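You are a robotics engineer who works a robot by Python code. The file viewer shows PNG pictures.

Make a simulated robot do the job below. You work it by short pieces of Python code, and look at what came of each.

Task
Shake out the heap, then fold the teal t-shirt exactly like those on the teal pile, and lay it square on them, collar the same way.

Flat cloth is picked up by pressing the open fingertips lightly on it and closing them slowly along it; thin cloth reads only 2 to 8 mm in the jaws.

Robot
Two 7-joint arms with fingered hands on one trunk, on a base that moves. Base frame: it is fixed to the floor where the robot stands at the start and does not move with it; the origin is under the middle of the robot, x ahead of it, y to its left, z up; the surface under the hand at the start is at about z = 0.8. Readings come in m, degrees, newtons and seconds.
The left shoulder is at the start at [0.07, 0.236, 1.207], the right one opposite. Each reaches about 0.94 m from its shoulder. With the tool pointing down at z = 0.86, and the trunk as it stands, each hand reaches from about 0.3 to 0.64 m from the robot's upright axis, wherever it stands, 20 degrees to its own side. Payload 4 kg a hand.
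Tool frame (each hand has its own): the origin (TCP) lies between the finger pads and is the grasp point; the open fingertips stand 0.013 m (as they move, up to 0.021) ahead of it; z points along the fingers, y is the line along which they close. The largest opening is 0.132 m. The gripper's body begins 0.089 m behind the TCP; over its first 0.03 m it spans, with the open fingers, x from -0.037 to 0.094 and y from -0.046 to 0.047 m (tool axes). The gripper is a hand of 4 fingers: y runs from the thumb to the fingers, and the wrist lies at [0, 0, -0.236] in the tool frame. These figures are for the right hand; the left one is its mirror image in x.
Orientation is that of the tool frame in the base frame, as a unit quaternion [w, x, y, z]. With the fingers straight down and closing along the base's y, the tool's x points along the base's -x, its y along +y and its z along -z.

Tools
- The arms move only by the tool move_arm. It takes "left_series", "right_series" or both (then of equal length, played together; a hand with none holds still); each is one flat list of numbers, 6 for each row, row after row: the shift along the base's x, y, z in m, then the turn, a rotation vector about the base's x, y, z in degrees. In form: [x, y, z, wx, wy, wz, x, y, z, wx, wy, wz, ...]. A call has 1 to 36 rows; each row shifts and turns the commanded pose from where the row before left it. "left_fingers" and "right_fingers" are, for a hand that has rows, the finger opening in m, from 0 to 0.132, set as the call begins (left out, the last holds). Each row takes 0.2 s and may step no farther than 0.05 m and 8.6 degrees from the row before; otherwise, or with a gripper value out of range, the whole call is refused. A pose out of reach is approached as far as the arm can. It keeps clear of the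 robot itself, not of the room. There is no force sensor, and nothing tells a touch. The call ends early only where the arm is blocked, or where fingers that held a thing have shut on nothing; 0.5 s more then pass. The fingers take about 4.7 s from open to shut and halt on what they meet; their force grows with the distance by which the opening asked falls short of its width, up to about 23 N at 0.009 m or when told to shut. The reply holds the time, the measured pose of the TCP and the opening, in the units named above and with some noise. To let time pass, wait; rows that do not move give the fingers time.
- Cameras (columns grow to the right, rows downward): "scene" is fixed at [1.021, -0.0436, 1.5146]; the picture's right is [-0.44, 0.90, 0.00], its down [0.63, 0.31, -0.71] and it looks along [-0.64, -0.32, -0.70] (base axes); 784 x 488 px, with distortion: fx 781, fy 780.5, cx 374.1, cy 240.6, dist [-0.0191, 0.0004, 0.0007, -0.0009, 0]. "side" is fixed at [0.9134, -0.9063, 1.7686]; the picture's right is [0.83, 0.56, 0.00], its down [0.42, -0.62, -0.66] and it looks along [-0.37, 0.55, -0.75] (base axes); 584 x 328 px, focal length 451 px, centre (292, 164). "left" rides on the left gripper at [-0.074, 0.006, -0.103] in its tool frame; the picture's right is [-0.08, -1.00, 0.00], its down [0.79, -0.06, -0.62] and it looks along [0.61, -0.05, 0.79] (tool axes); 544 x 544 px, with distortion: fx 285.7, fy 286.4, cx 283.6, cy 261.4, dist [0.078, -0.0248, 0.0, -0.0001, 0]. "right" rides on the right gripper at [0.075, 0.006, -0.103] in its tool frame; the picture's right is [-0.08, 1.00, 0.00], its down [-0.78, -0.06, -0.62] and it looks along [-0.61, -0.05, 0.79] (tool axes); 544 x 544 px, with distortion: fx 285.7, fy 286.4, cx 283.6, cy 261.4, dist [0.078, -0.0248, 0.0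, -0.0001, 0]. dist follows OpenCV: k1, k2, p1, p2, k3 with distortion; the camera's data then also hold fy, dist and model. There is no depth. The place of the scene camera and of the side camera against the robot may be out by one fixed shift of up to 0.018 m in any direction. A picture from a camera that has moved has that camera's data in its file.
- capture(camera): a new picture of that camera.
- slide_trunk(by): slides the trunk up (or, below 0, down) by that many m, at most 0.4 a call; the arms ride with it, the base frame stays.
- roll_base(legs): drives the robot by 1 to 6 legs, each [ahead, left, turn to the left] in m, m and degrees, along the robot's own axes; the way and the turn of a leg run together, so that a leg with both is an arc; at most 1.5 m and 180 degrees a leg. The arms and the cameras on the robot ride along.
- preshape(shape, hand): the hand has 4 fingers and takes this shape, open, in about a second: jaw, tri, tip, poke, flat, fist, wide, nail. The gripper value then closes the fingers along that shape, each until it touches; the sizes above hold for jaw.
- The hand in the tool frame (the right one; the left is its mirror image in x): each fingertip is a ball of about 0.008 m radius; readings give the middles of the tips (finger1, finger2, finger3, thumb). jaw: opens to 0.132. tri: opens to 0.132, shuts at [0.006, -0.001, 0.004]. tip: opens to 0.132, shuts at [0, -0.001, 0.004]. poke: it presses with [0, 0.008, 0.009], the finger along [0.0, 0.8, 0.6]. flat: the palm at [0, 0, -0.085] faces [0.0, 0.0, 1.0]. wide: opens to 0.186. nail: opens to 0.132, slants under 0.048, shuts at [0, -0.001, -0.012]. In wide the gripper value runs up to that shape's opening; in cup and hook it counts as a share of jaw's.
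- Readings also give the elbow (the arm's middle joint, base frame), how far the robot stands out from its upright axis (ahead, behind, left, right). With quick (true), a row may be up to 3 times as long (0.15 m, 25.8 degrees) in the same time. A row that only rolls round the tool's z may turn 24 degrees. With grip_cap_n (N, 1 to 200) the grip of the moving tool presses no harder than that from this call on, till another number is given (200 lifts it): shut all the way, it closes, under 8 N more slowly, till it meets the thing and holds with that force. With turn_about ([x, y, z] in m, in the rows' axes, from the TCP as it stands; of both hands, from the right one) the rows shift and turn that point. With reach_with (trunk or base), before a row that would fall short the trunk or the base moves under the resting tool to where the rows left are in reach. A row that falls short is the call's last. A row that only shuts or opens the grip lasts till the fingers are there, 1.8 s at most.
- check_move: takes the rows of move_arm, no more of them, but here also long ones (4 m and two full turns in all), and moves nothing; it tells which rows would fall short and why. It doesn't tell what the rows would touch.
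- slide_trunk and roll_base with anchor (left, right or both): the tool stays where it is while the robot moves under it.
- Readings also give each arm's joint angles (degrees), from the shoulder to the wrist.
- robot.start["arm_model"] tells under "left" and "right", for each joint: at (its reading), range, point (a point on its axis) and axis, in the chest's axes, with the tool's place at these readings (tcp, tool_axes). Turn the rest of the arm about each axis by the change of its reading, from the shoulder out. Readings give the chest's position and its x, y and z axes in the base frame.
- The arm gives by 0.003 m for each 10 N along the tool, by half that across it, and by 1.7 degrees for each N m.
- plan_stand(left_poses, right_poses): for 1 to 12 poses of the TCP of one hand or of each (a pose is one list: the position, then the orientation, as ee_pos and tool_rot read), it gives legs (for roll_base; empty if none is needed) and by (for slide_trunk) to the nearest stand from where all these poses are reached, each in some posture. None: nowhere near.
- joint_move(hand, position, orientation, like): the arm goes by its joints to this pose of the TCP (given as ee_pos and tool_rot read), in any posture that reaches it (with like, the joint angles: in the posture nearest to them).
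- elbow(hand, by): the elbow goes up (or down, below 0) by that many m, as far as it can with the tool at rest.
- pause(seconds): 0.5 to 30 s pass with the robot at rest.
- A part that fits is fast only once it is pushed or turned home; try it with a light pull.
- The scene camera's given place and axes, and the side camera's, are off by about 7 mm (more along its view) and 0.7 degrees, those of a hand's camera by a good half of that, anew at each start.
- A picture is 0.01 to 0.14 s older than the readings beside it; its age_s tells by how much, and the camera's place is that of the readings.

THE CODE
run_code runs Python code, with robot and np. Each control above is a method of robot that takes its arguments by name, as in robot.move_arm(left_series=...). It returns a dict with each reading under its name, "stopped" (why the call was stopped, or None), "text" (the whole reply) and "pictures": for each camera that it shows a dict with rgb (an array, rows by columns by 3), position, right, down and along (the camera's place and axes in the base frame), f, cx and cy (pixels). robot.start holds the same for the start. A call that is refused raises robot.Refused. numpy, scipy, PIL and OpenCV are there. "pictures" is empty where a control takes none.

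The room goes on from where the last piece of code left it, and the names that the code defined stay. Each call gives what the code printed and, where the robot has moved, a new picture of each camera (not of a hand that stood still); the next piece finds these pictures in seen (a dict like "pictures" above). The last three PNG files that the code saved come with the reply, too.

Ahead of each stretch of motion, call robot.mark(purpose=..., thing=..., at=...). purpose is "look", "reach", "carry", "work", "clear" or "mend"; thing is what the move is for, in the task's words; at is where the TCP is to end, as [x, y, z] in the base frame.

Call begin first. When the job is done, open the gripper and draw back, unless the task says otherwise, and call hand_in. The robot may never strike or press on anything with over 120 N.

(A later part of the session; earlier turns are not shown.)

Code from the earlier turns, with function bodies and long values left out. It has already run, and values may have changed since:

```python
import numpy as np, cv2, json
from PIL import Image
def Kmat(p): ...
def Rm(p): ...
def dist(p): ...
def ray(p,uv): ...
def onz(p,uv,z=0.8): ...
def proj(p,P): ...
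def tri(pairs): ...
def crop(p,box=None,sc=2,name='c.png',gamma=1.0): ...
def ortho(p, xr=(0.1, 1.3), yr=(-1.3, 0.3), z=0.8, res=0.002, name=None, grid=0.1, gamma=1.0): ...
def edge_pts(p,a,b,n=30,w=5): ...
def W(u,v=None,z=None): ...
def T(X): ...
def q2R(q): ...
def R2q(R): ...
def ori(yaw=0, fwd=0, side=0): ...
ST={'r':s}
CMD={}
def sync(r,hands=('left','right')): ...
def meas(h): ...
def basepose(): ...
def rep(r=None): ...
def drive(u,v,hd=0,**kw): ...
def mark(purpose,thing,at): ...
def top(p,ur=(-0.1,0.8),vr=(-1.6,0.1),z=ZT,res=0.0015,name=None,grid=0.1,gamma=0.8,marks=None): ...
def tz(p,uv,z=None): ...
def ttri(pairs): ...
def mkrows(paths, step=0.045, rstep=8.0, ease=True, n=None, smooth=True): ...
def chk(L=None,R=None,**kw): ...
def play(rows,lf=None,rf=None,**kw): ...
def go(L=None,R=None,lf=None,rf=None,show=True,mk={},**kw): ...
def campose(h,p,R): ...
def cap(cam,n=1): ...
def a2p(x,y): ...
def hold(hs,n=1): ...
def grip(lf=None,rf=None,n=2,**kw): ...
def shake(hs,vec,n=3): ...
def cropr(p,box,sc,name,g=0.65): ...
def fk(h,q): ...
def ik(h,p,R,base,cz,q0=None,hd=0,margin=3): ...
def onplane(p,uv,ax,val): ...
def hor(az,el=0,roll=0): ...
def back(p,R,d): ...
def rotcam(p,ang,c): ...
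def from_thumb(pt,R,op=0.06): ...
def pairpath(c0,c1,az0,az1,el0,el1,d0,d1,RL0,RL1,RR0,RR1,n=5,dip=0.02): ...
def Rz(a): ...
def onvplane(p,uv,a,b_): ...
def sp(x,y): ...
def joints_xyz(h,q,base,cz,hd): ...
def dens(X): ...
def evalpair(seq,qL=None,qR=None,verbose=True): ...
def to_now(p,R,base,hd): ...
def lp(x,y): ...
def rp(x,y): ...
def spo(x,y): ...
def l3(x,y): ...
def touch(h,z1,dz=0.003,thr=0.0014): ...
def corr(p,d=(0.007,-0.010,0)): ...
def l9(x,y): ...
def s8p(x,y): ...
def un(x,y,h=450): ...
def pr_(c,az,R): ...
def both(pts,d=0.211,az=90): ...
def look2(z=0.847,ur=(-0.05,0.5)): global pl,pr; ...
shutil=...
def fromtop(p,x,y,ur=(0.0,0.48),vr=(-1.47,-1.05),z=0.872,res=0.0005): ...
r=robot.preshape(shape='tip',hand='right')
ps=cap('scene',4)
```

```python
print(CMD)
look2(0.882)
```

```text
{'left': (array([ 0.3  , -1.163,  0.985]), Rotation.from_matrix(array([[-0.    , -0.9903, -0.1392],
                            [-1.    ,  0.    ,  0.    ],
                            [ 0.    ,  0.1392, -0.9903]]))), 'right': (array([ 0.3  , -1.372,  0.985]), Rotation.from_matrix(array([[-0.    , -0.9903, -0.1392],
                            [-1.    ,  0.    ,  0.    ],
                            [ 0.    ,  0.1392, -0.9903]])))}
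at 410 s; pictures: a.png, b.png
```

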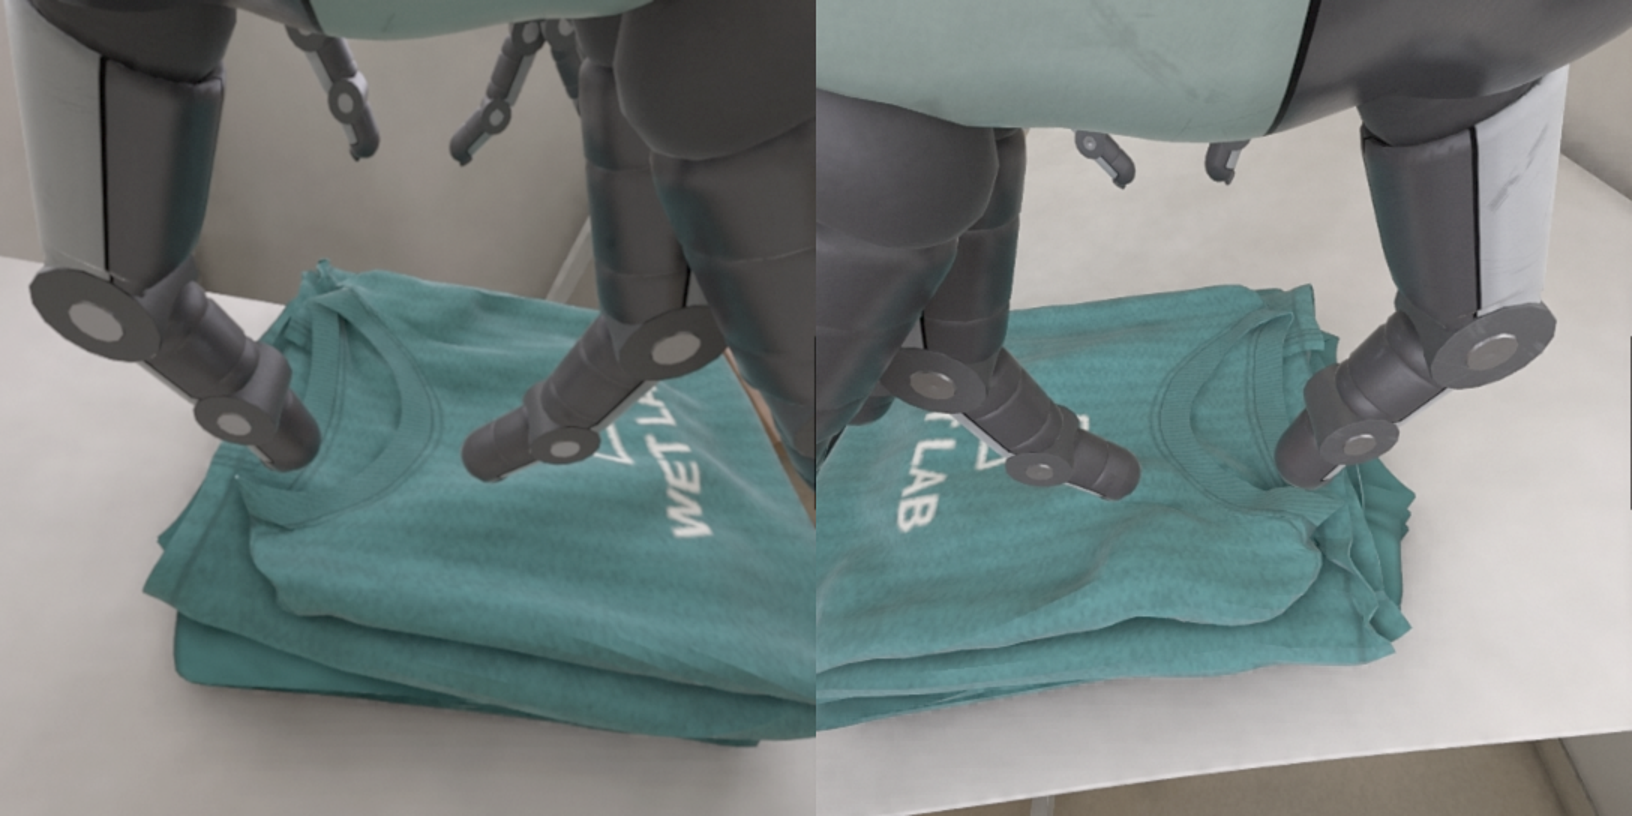

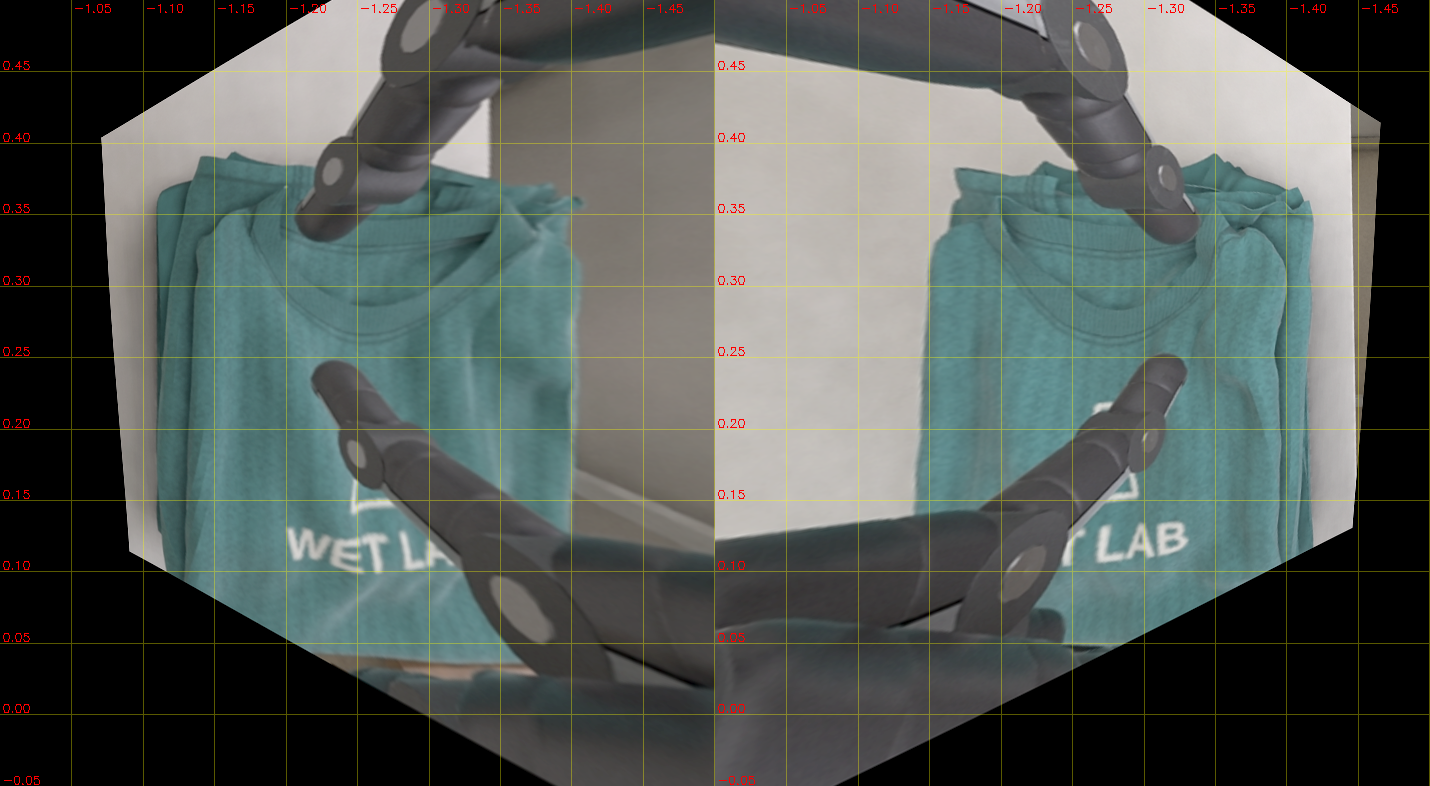

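```python
Lw=[([0.335,-1.165,0.915],ori(90,-8))]; Rw=[([0.328,-1.372,0.925],ori(90,-8))]
r=chk(L=Lw+[([0.385,-1.157,0.9],ori(90,-8))],R=Rw+[([0.38,-1.38,0.91],ori(90,-8))],step=0.02); print(r['text'][:300])
mark('reach','shoulders of the teal t-shirt',[0.337,-1.165,0.884])
go(L=Lw,R=Rw,mk=dict(step=0.02))
look2(0.885,ur=(0.2,0.5))
```

```text
8 rows: every row is in reach
left fingertips at the last pose, as now bent (base frame): [[0.521, -1.075, 0.926], [0.586, -1.112, 0.898], [0.511, -1.12, 0.926], [0.643, -1.124, 0.891]]
right fingertips at the last pose, as now bent (base frame): [[0.461, -1.338, 0.936], [0.536, -1.33, 0.908], [0.474, -1.293, 0.932], [0.592, -1.342, 0.902]]
every row is in reach
left fingertips at the last pose, as now bent (base frame): [[0.521, -1.075, 0.926], [0.586, -1.112, 0.898], [0.511, -1.12, 0.926], [0.643, -1.124, 0.891]]
right fingertips at the last pose, as now bent (base frame): [[0.461, -1.338, 0.936], [0.536, -1.33, 0.908], [0.474, -1.29
t 411.4 stopped None base (array([-0.1577, -1.0233]), np.float64(-12.15)) chest z 1.3484
left [ 0.3348 -1.1648  0.9144] z [-0.14  0.   -0.99] y [-0.99  0.    0.14] open 0.0396 q [92.3, -0.6, -118.2, 74.2, -63.4, 17.5, -1.3] elb [ 0.29 -0.91  1.35]
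right [ 0.3284 -1.3717  0.9247] z [-0.14  0.   -0.99] y [-0.99 -0.    0.14] open 0.0407 q [95.5, 29.9, -120.9, 82.7, -68.2, 13.2, -49.9] elb [ 0.13 -1.48  1.36]
at 411 s; pictures: scene, right, left, side, a.png, b.png
```

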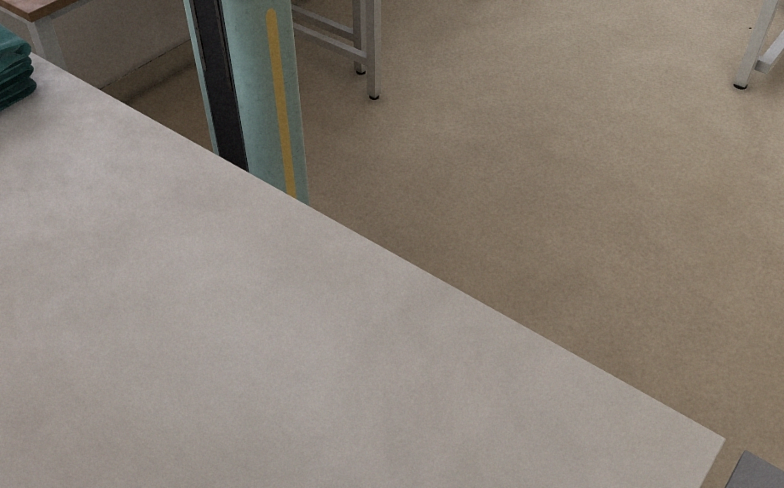

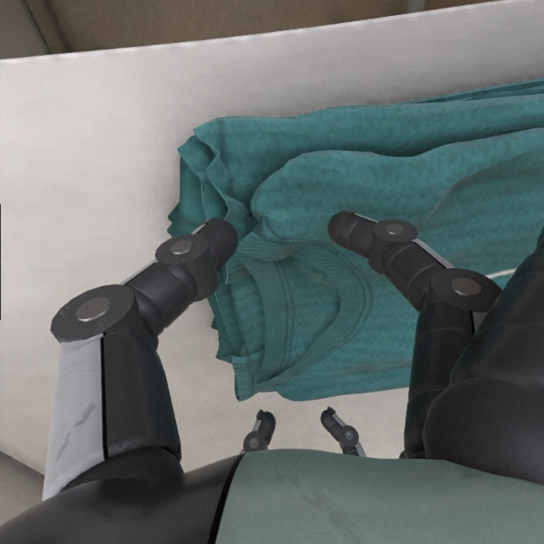

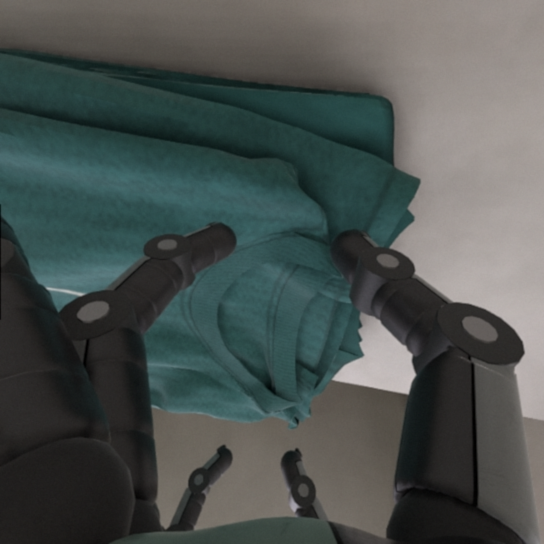

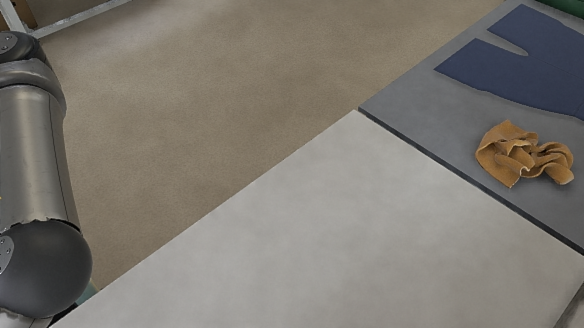

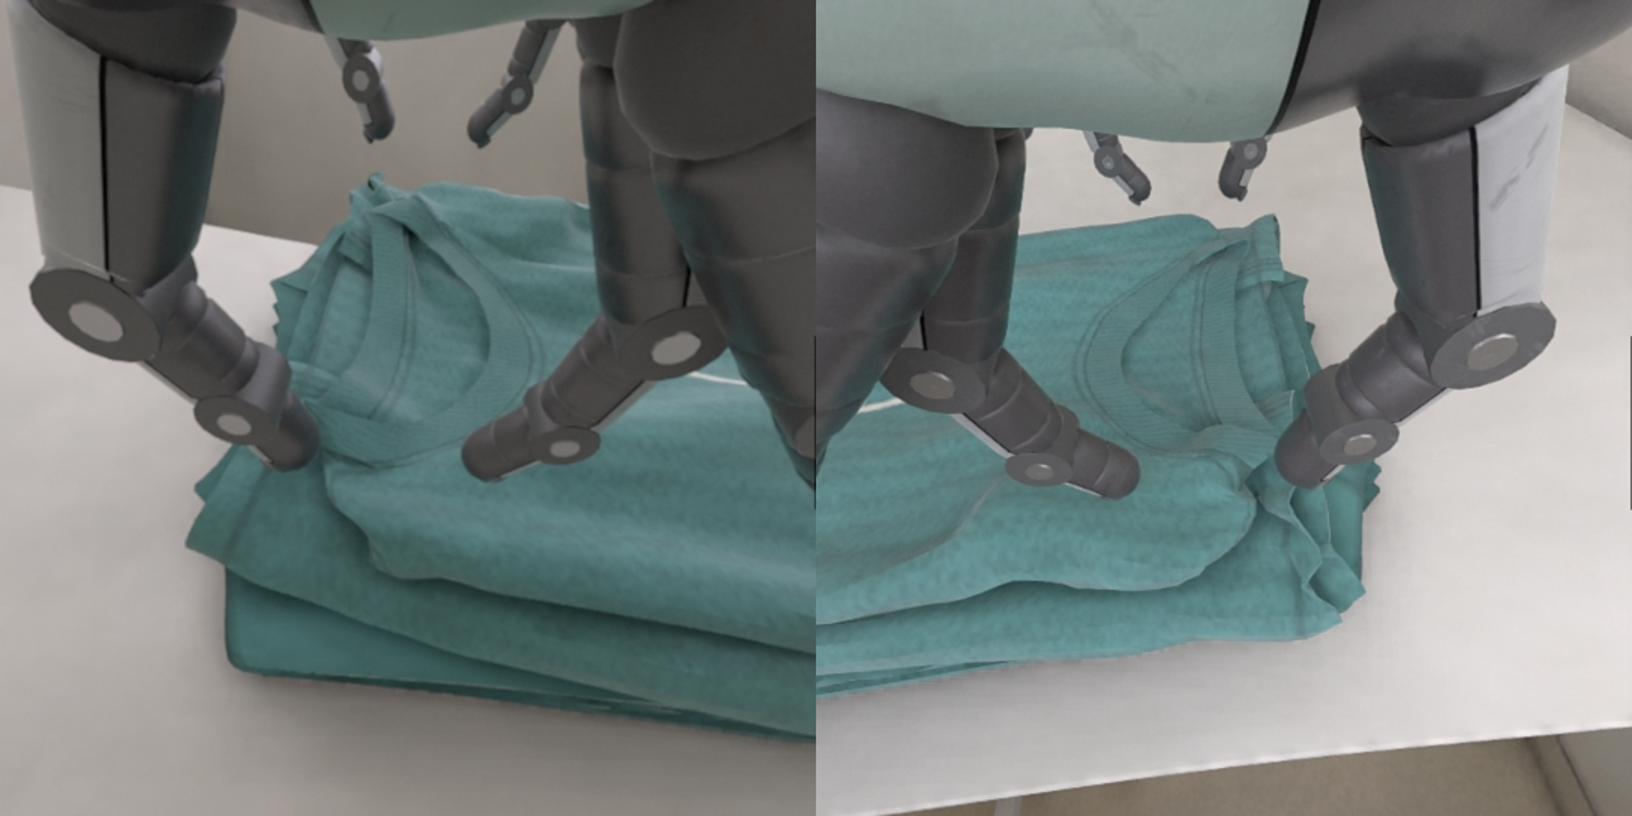

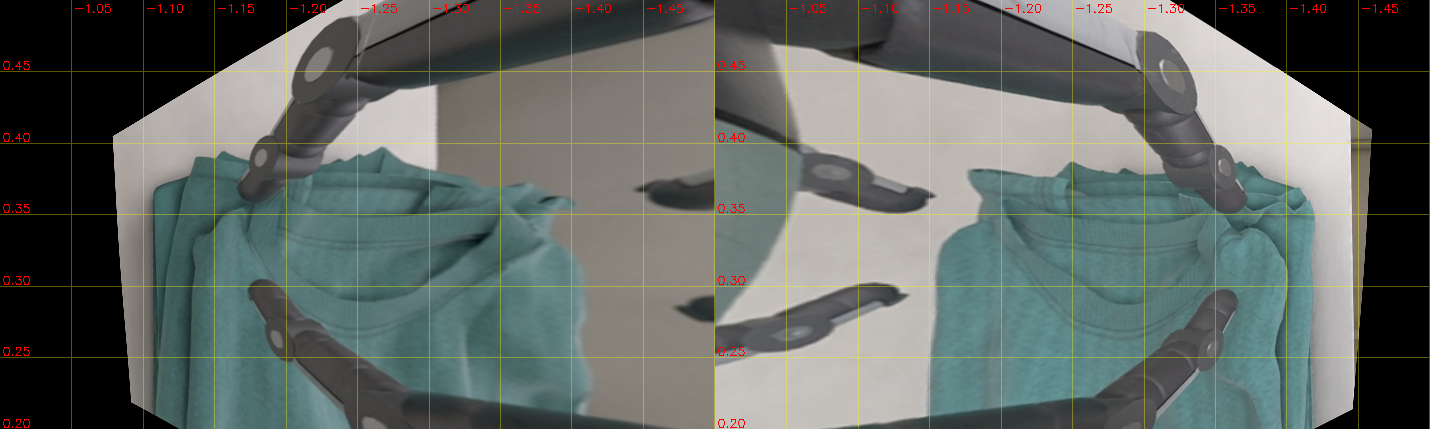

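```python
go(L=[([0.335,-1.163,0.886],ori(90,-8))],R=[([0.325,-1.374,0.898],ori(90,-8))],mk=dict(step=0.012))
look2(0.885,ur=(0.2,0.5))
```

```text
t 412.3 stopped None base (array([-0.1577, -1.0233]), np.float64(-12.15)) chest z 1.3483
left [ 0.3343 -1.1624  0.8857] z [-0.14  0.   -0.99] y [-0.99  0.    0.14] open 0.0396 q [90.0, -1.6, -121.0, 72.0, -60.5, 16.9, -1.7] elb [ 0.29 -0.92  1.33]
right [ 0.3256 -1.3733  0.8979] z [-0.14  0.   -0.99] y [-0.99 -0.    0.14] open 0.0407 q [92.7, 29.4, -121.7, 80.9, -66.0, 11.9, -50.6] elb [ 0.14 -1.48  1.35]
at 412 s; pictures: scene, right, left, side, a.png, b.png
```

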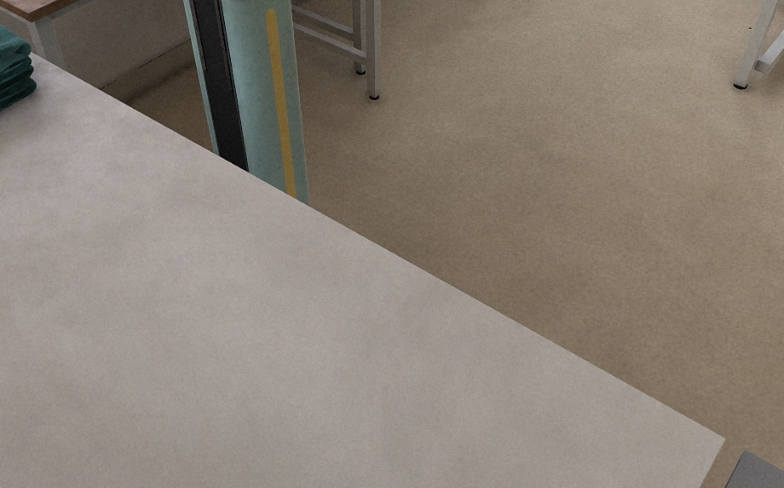

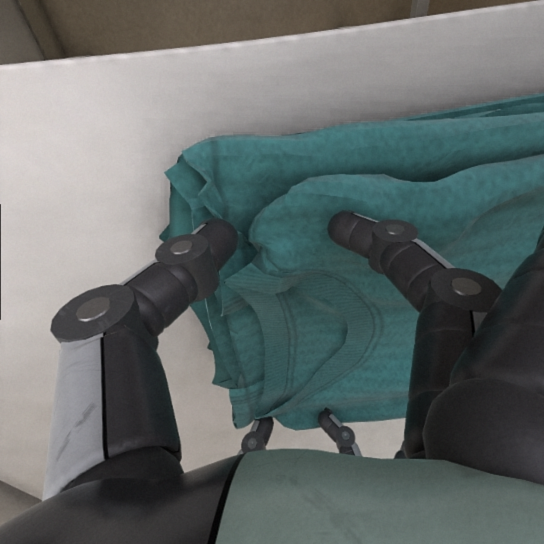

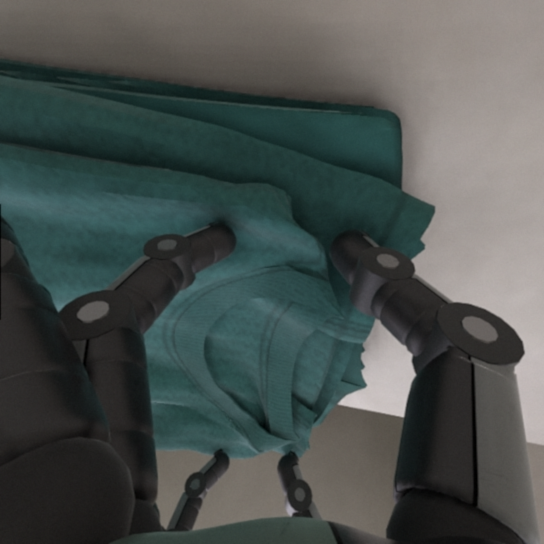

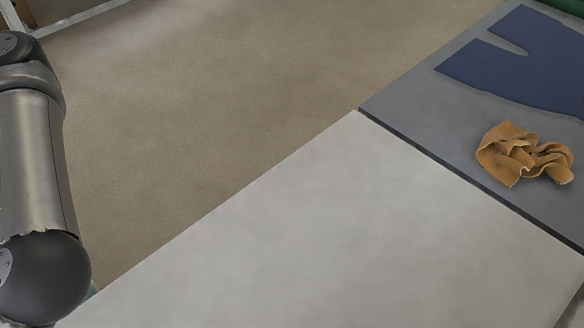

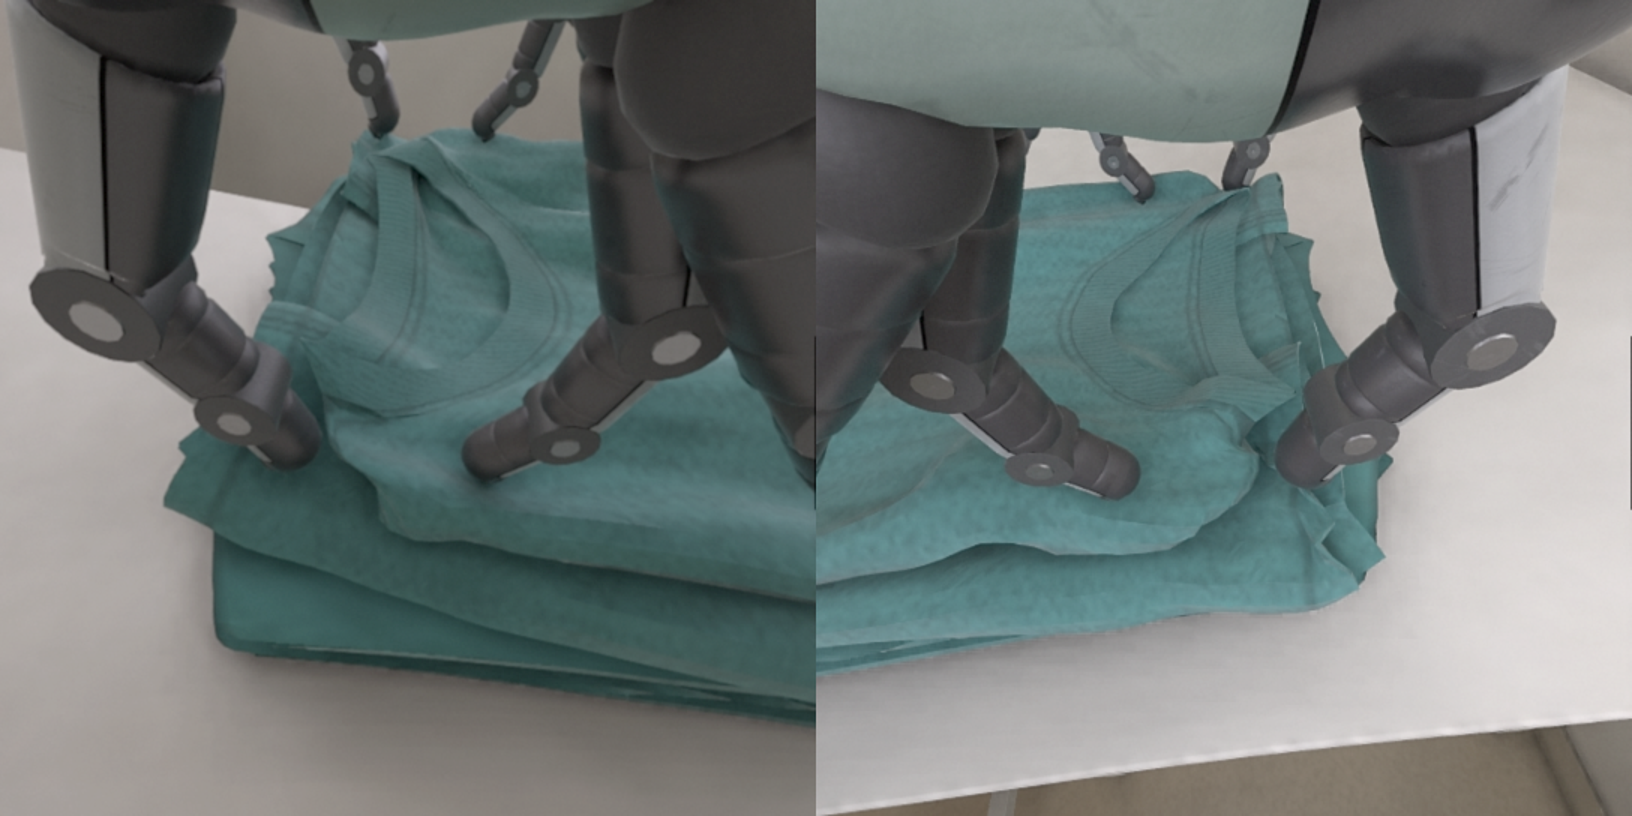

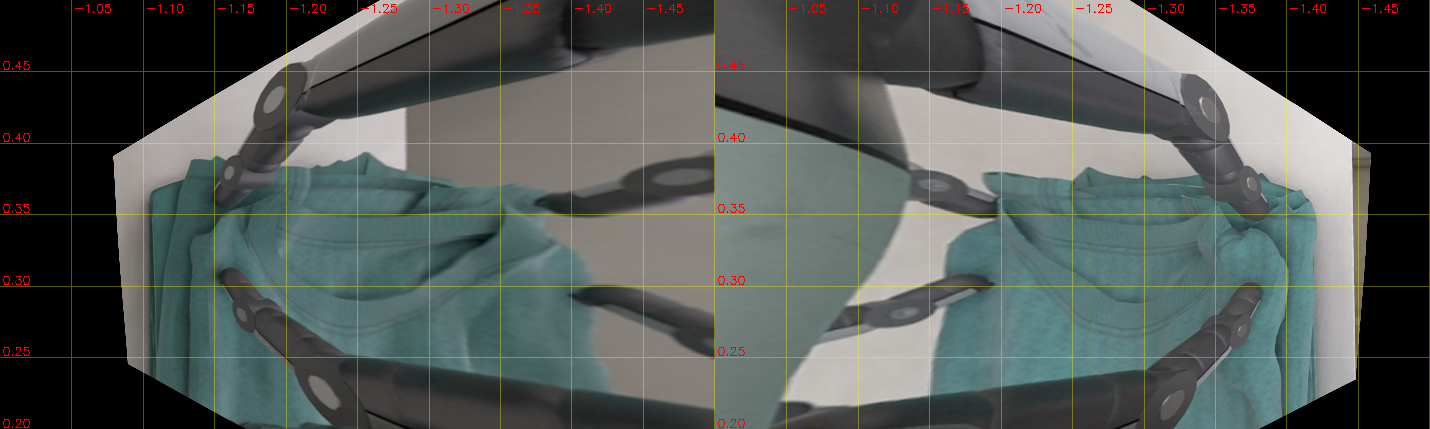

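```python
go(L=[([0.338,-1.163,0.885],ori(90,-8))],R=[([0.327,-1.374,0.892],ori(90,-8))],lf=0.0,rf=0.0,mk=dict(n=2),show=False)
r=grip(lf=0.0,rf=0.0,n=1)
look2(0.885,ur=(0.2,0.5))
```

```text
left open 0.0 [[-0.0237, 0.1032, -0.0123], [0.0, 0.0104, 0.0064], [0.0236, 0.1033, -0.0125], [0.0002, -0.0085, 0.0051]] dz [-0.0005  0.0001 -0.0001]
right open 0.0096 [[0.0226, 0.1031, -0.0116], [0.0002, 0.0108, 0.005], [-0.0228, 0.1031, -0.0127], [0.0008, -0.0139, 0.0036]] dz [ 0.0009  0.0007 -0.0003]
t 414.0
at 415 s; pictures: scene, right, left, side, a.png, b.png
```

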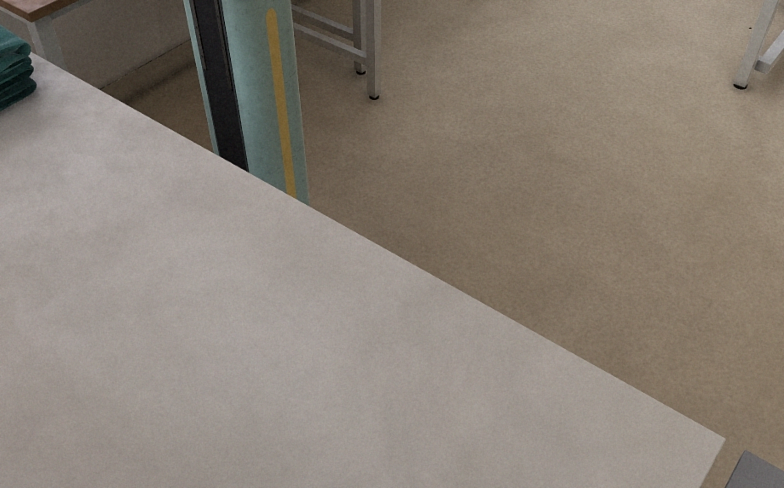

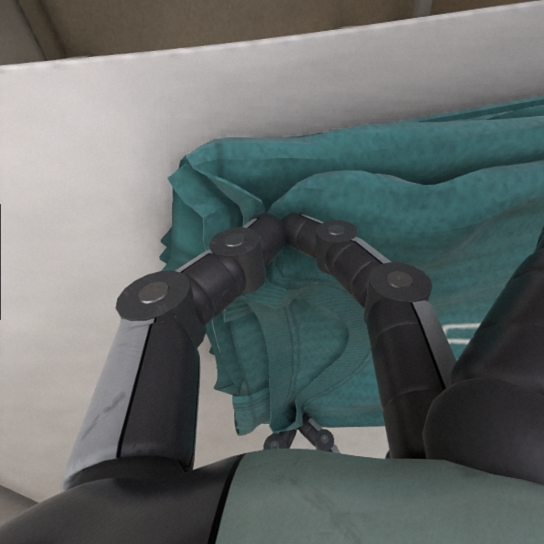

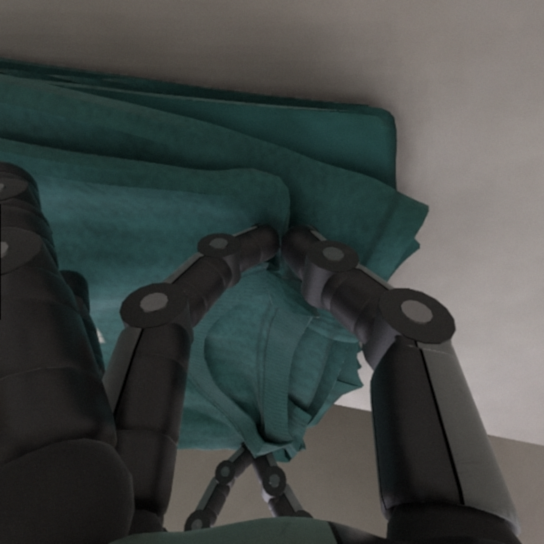

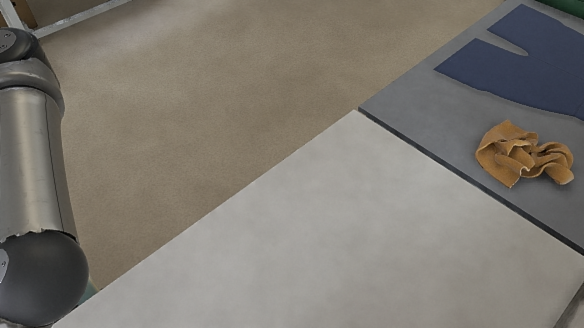

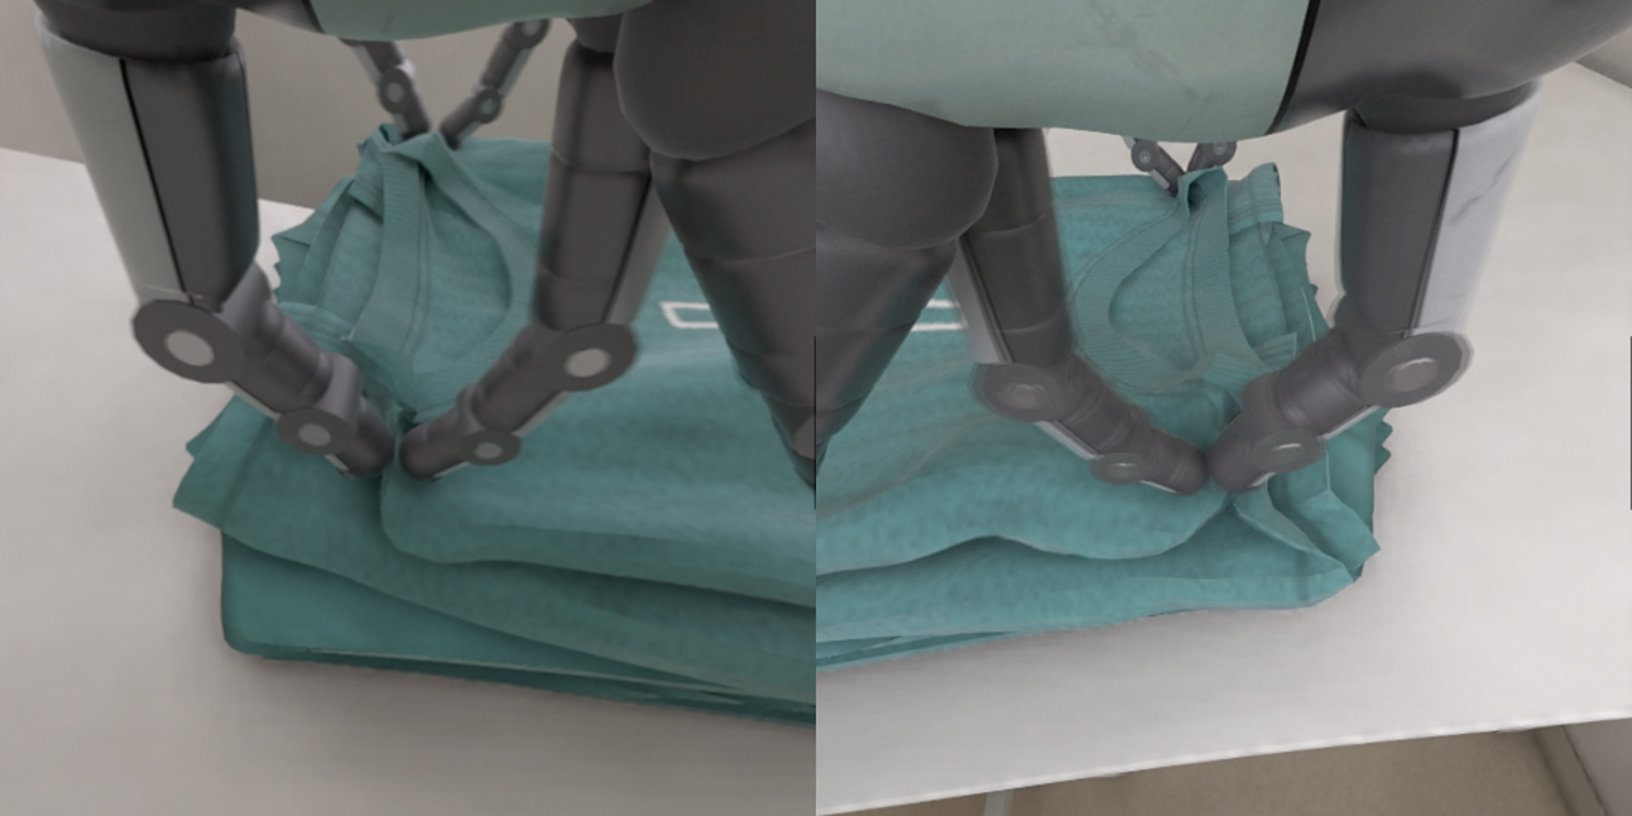

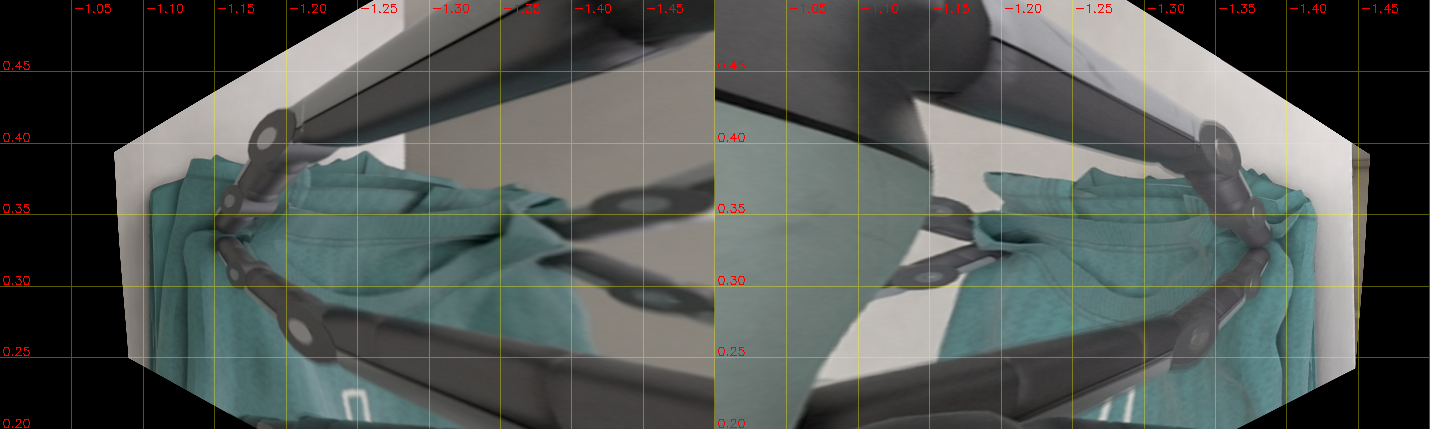

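```python
pl=cap('left',4); pr=cap('right',4)
def z(p,box,s=5,g=0.6):
    im=p['rgb'][::-1,::-1][box[1]:box[3],box[0]:box[2]]
    im=(255*(im/255.)**g).astype(np.uint8)
    return cv2.resize(im,None,fx=s,fy=s,interpolation=cv2.INTER_CUBIC)
Image.fromarray(z(pr,(170,210,400,420))).save('a.png')
Image.fromarray(z(pl,(200,50,380,170),7)).save('b.png')
r=robot.capture(camera='right'); print({k:r[k] for k in r if 'open' in k or 'fingertips' in k})
```

```text
{}
at 418 s; pictures: a.png, b.png
```

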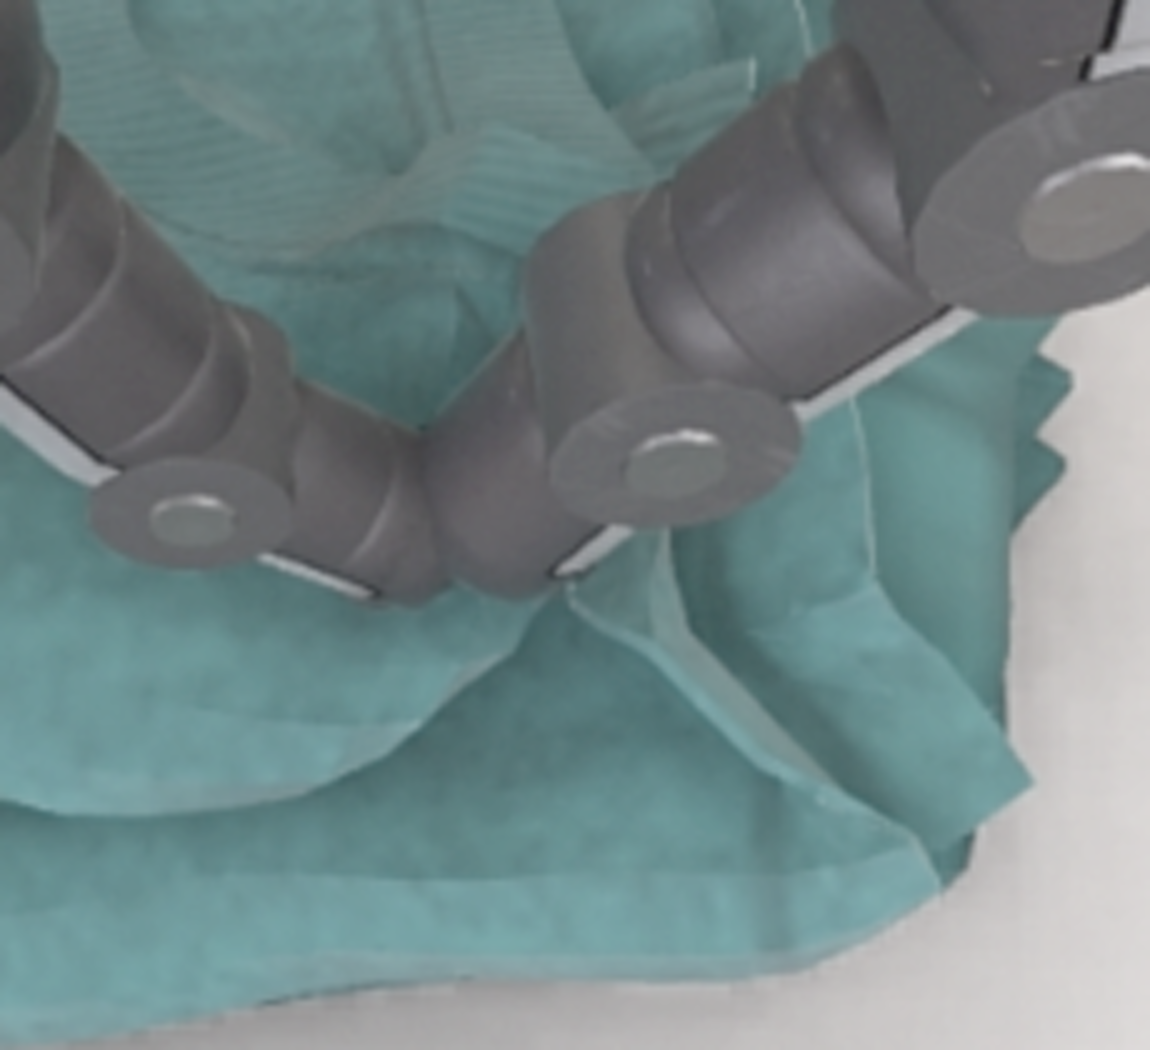

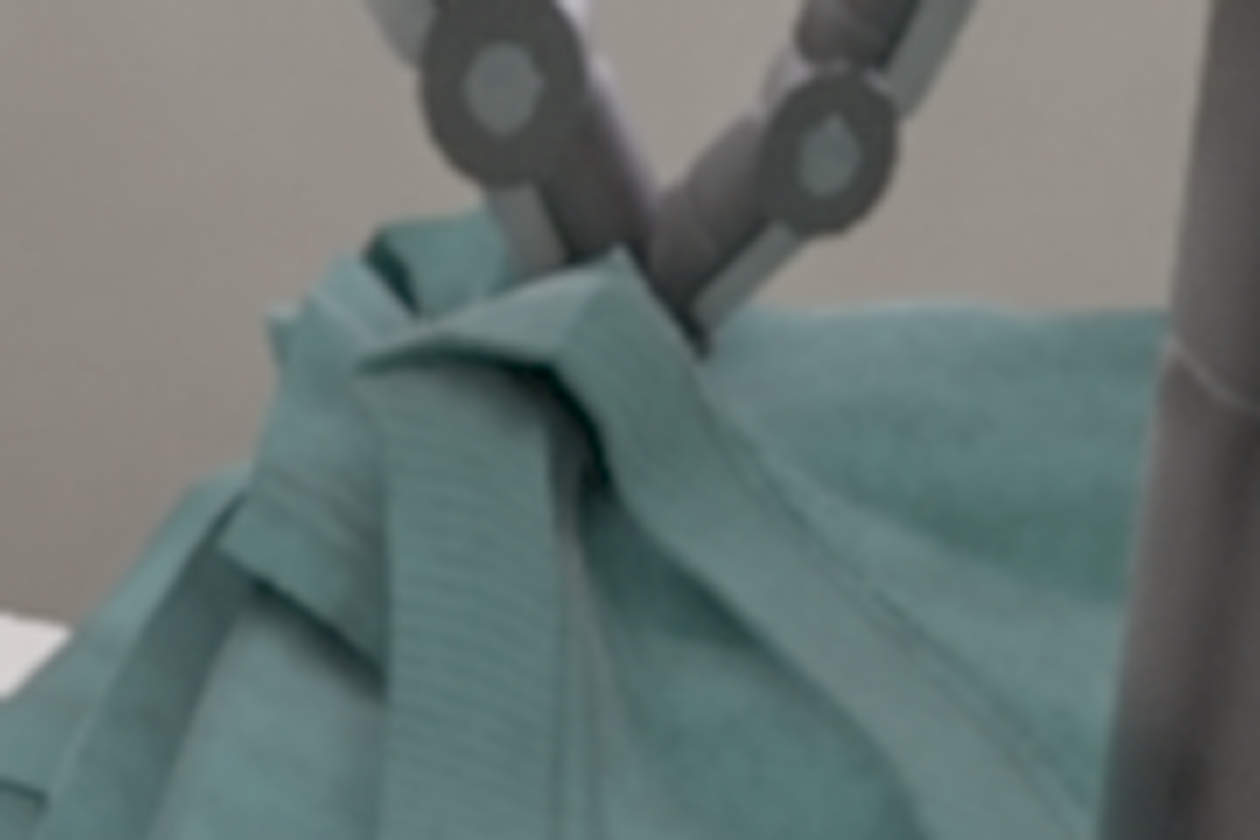

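```python
mark('mend','right shoulder of the teal t-shirt',[0.323,-1.372,0.883])
go(R=[([0.331,-1.374,0.892],ori(90,-8))],rf=0.028,mk=dict(n=2),show=False)
grip(rf=0.028,n=1)
go(R=[([0.326,-1.373,0.893],ori(90,-6)),([0.323,-1.372,0.883],ori(90,-4))],mk=dict(step=0.006))
pl=cap('left',3); pr=cap('right',3)
Image.fromarray(z(pr,(170,210,400,420))).save('a.png')
Image.fromarray(z(pl,(200,50,380,170),7)).save('b.png')
```

```text
right open 0.0274 [[0.0234, 0.102, -0.0121], [0.0001, 0.0222, 0.0054], [-0.0232, 0.1032, -0.0118], [-0.0001, -0.0235, 0.0038]] dz [ 0.001   0.0005 -0.0006]
t 418.8
t 419.9 stopped None base (array([-0.1577, -1.0233]), np.float64(-12.15)) chest z 1.3531
left [ 0.3377 -1.1627  0.8848] z [-0.14  0.   -0.99] y [-0.99 -0.    0.14] open 0.0 q [89.3, -2.1, -121.6, 70.4, -60.1, 17.2, -2.5] elb [ 0.29 -0.92  1.33]
right [ 0.323  -1.3717  0.8825] z [-0.07  0.   -1.  ] y [-1.   -0.    0.07] open 0.0274 q [91.0, 31.5, -122.0, 84.4, -61.6, 6.4, -48.9] elb [ 0.13 -1.49  1.34]
at 420 s; pictures: scene, right, side, a.png, b.png
```

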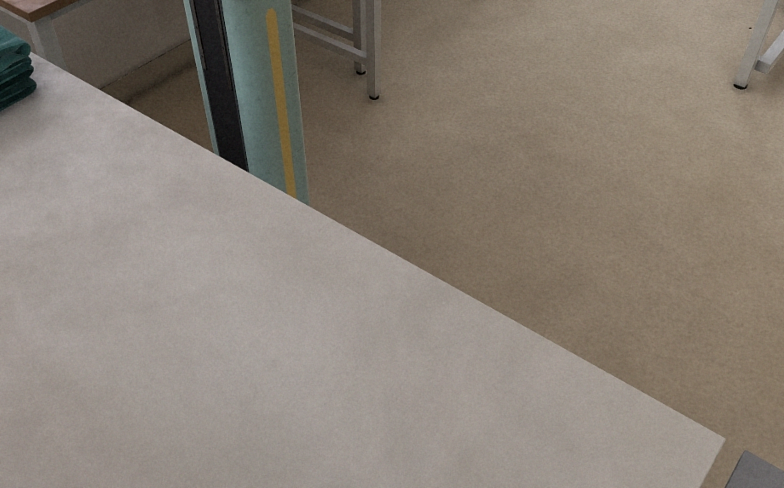

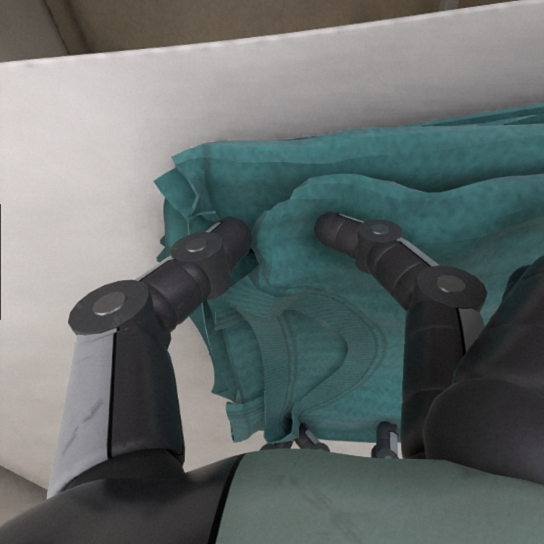

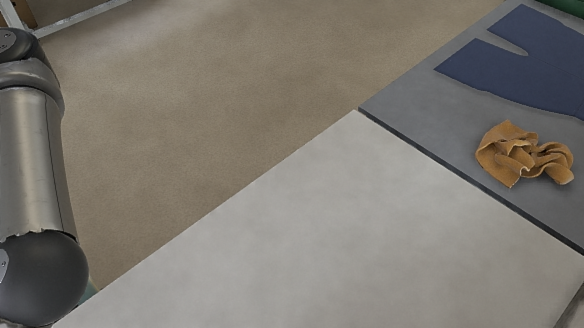

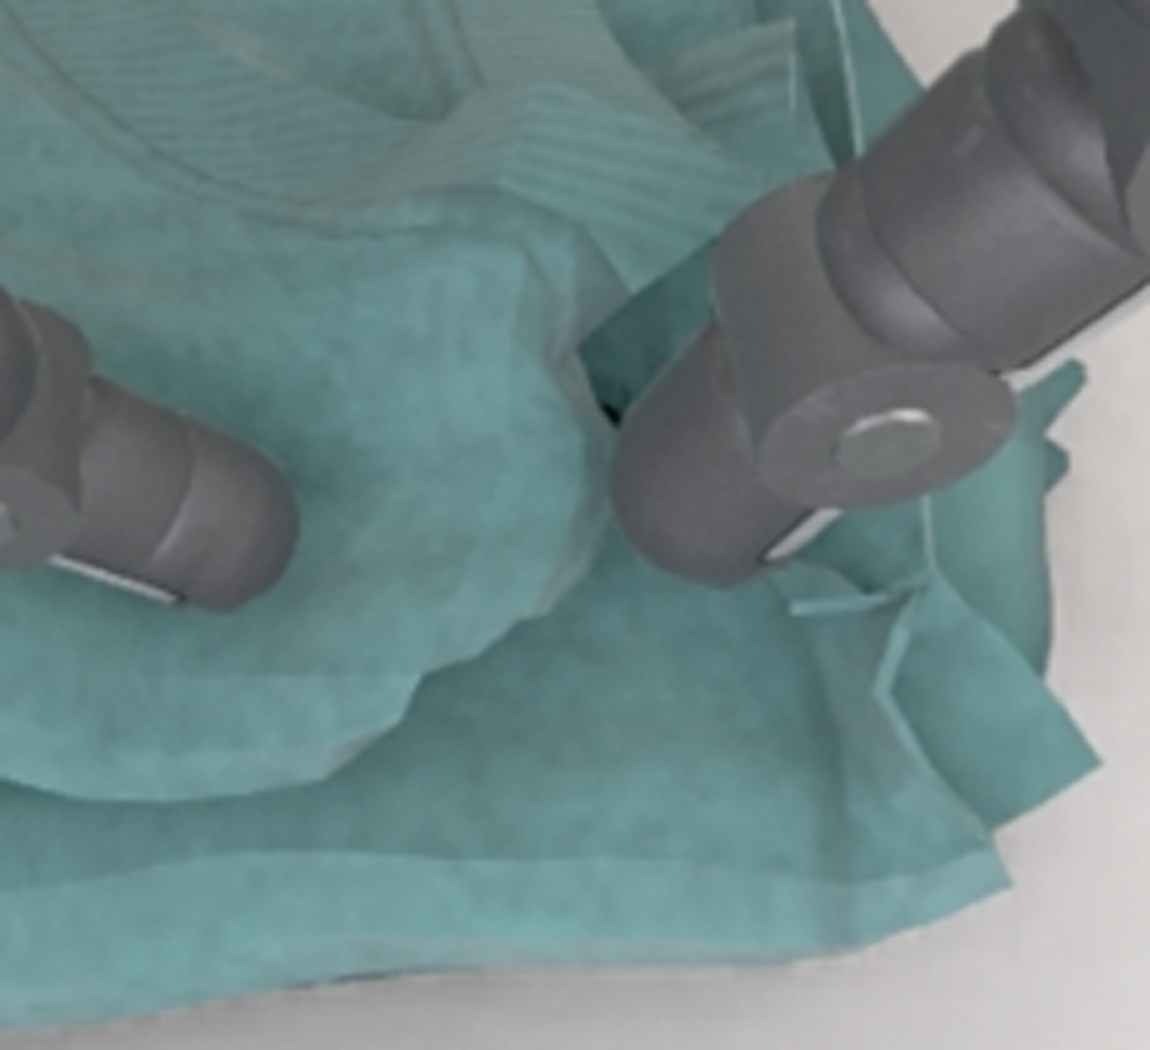

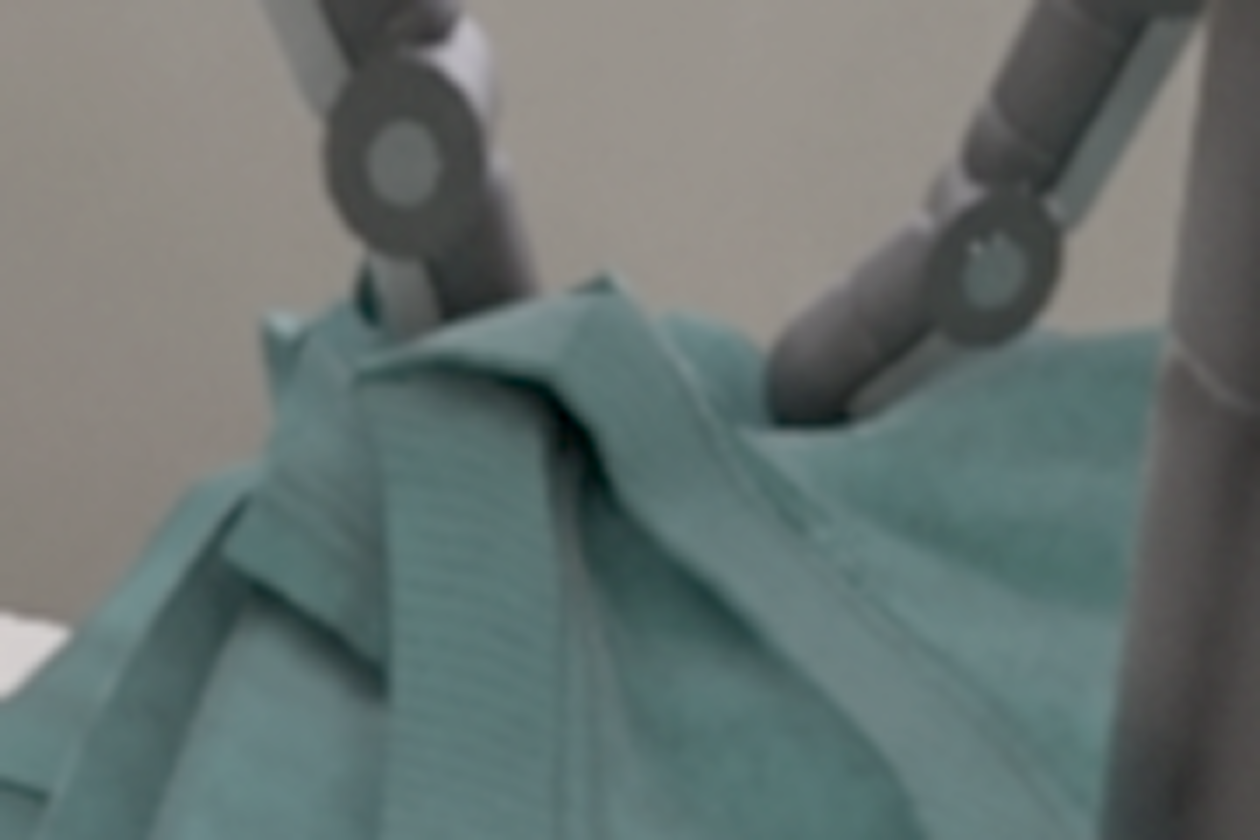

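```python
go(R=[([0.327,-1.372,0.881],ori(90,-4))],rf=0.0,mk=dict(n=2),show=False)
grip(rf=0.0,n=1)
pl=cap('left',3); pr=cap('right',3)
Image.fromarray(z(pr,(170,210,400,420))).save('a.png')
Image.fromarray(z(pl,(200,50,380,170),7)).save('b.png')
```

```text
right open 0.0 [[0.0234, 0.102, -0.0121], [0.0001, 0.011, 0.0081], [-0.0232, 0.1032, -0.0118], [0.0004, -0.0072, 0.0047]] dz [0.0005 0.0006 0.0005]
t 421.7
at 422 s; pictures: scene, right, side, a.png, b.png
```

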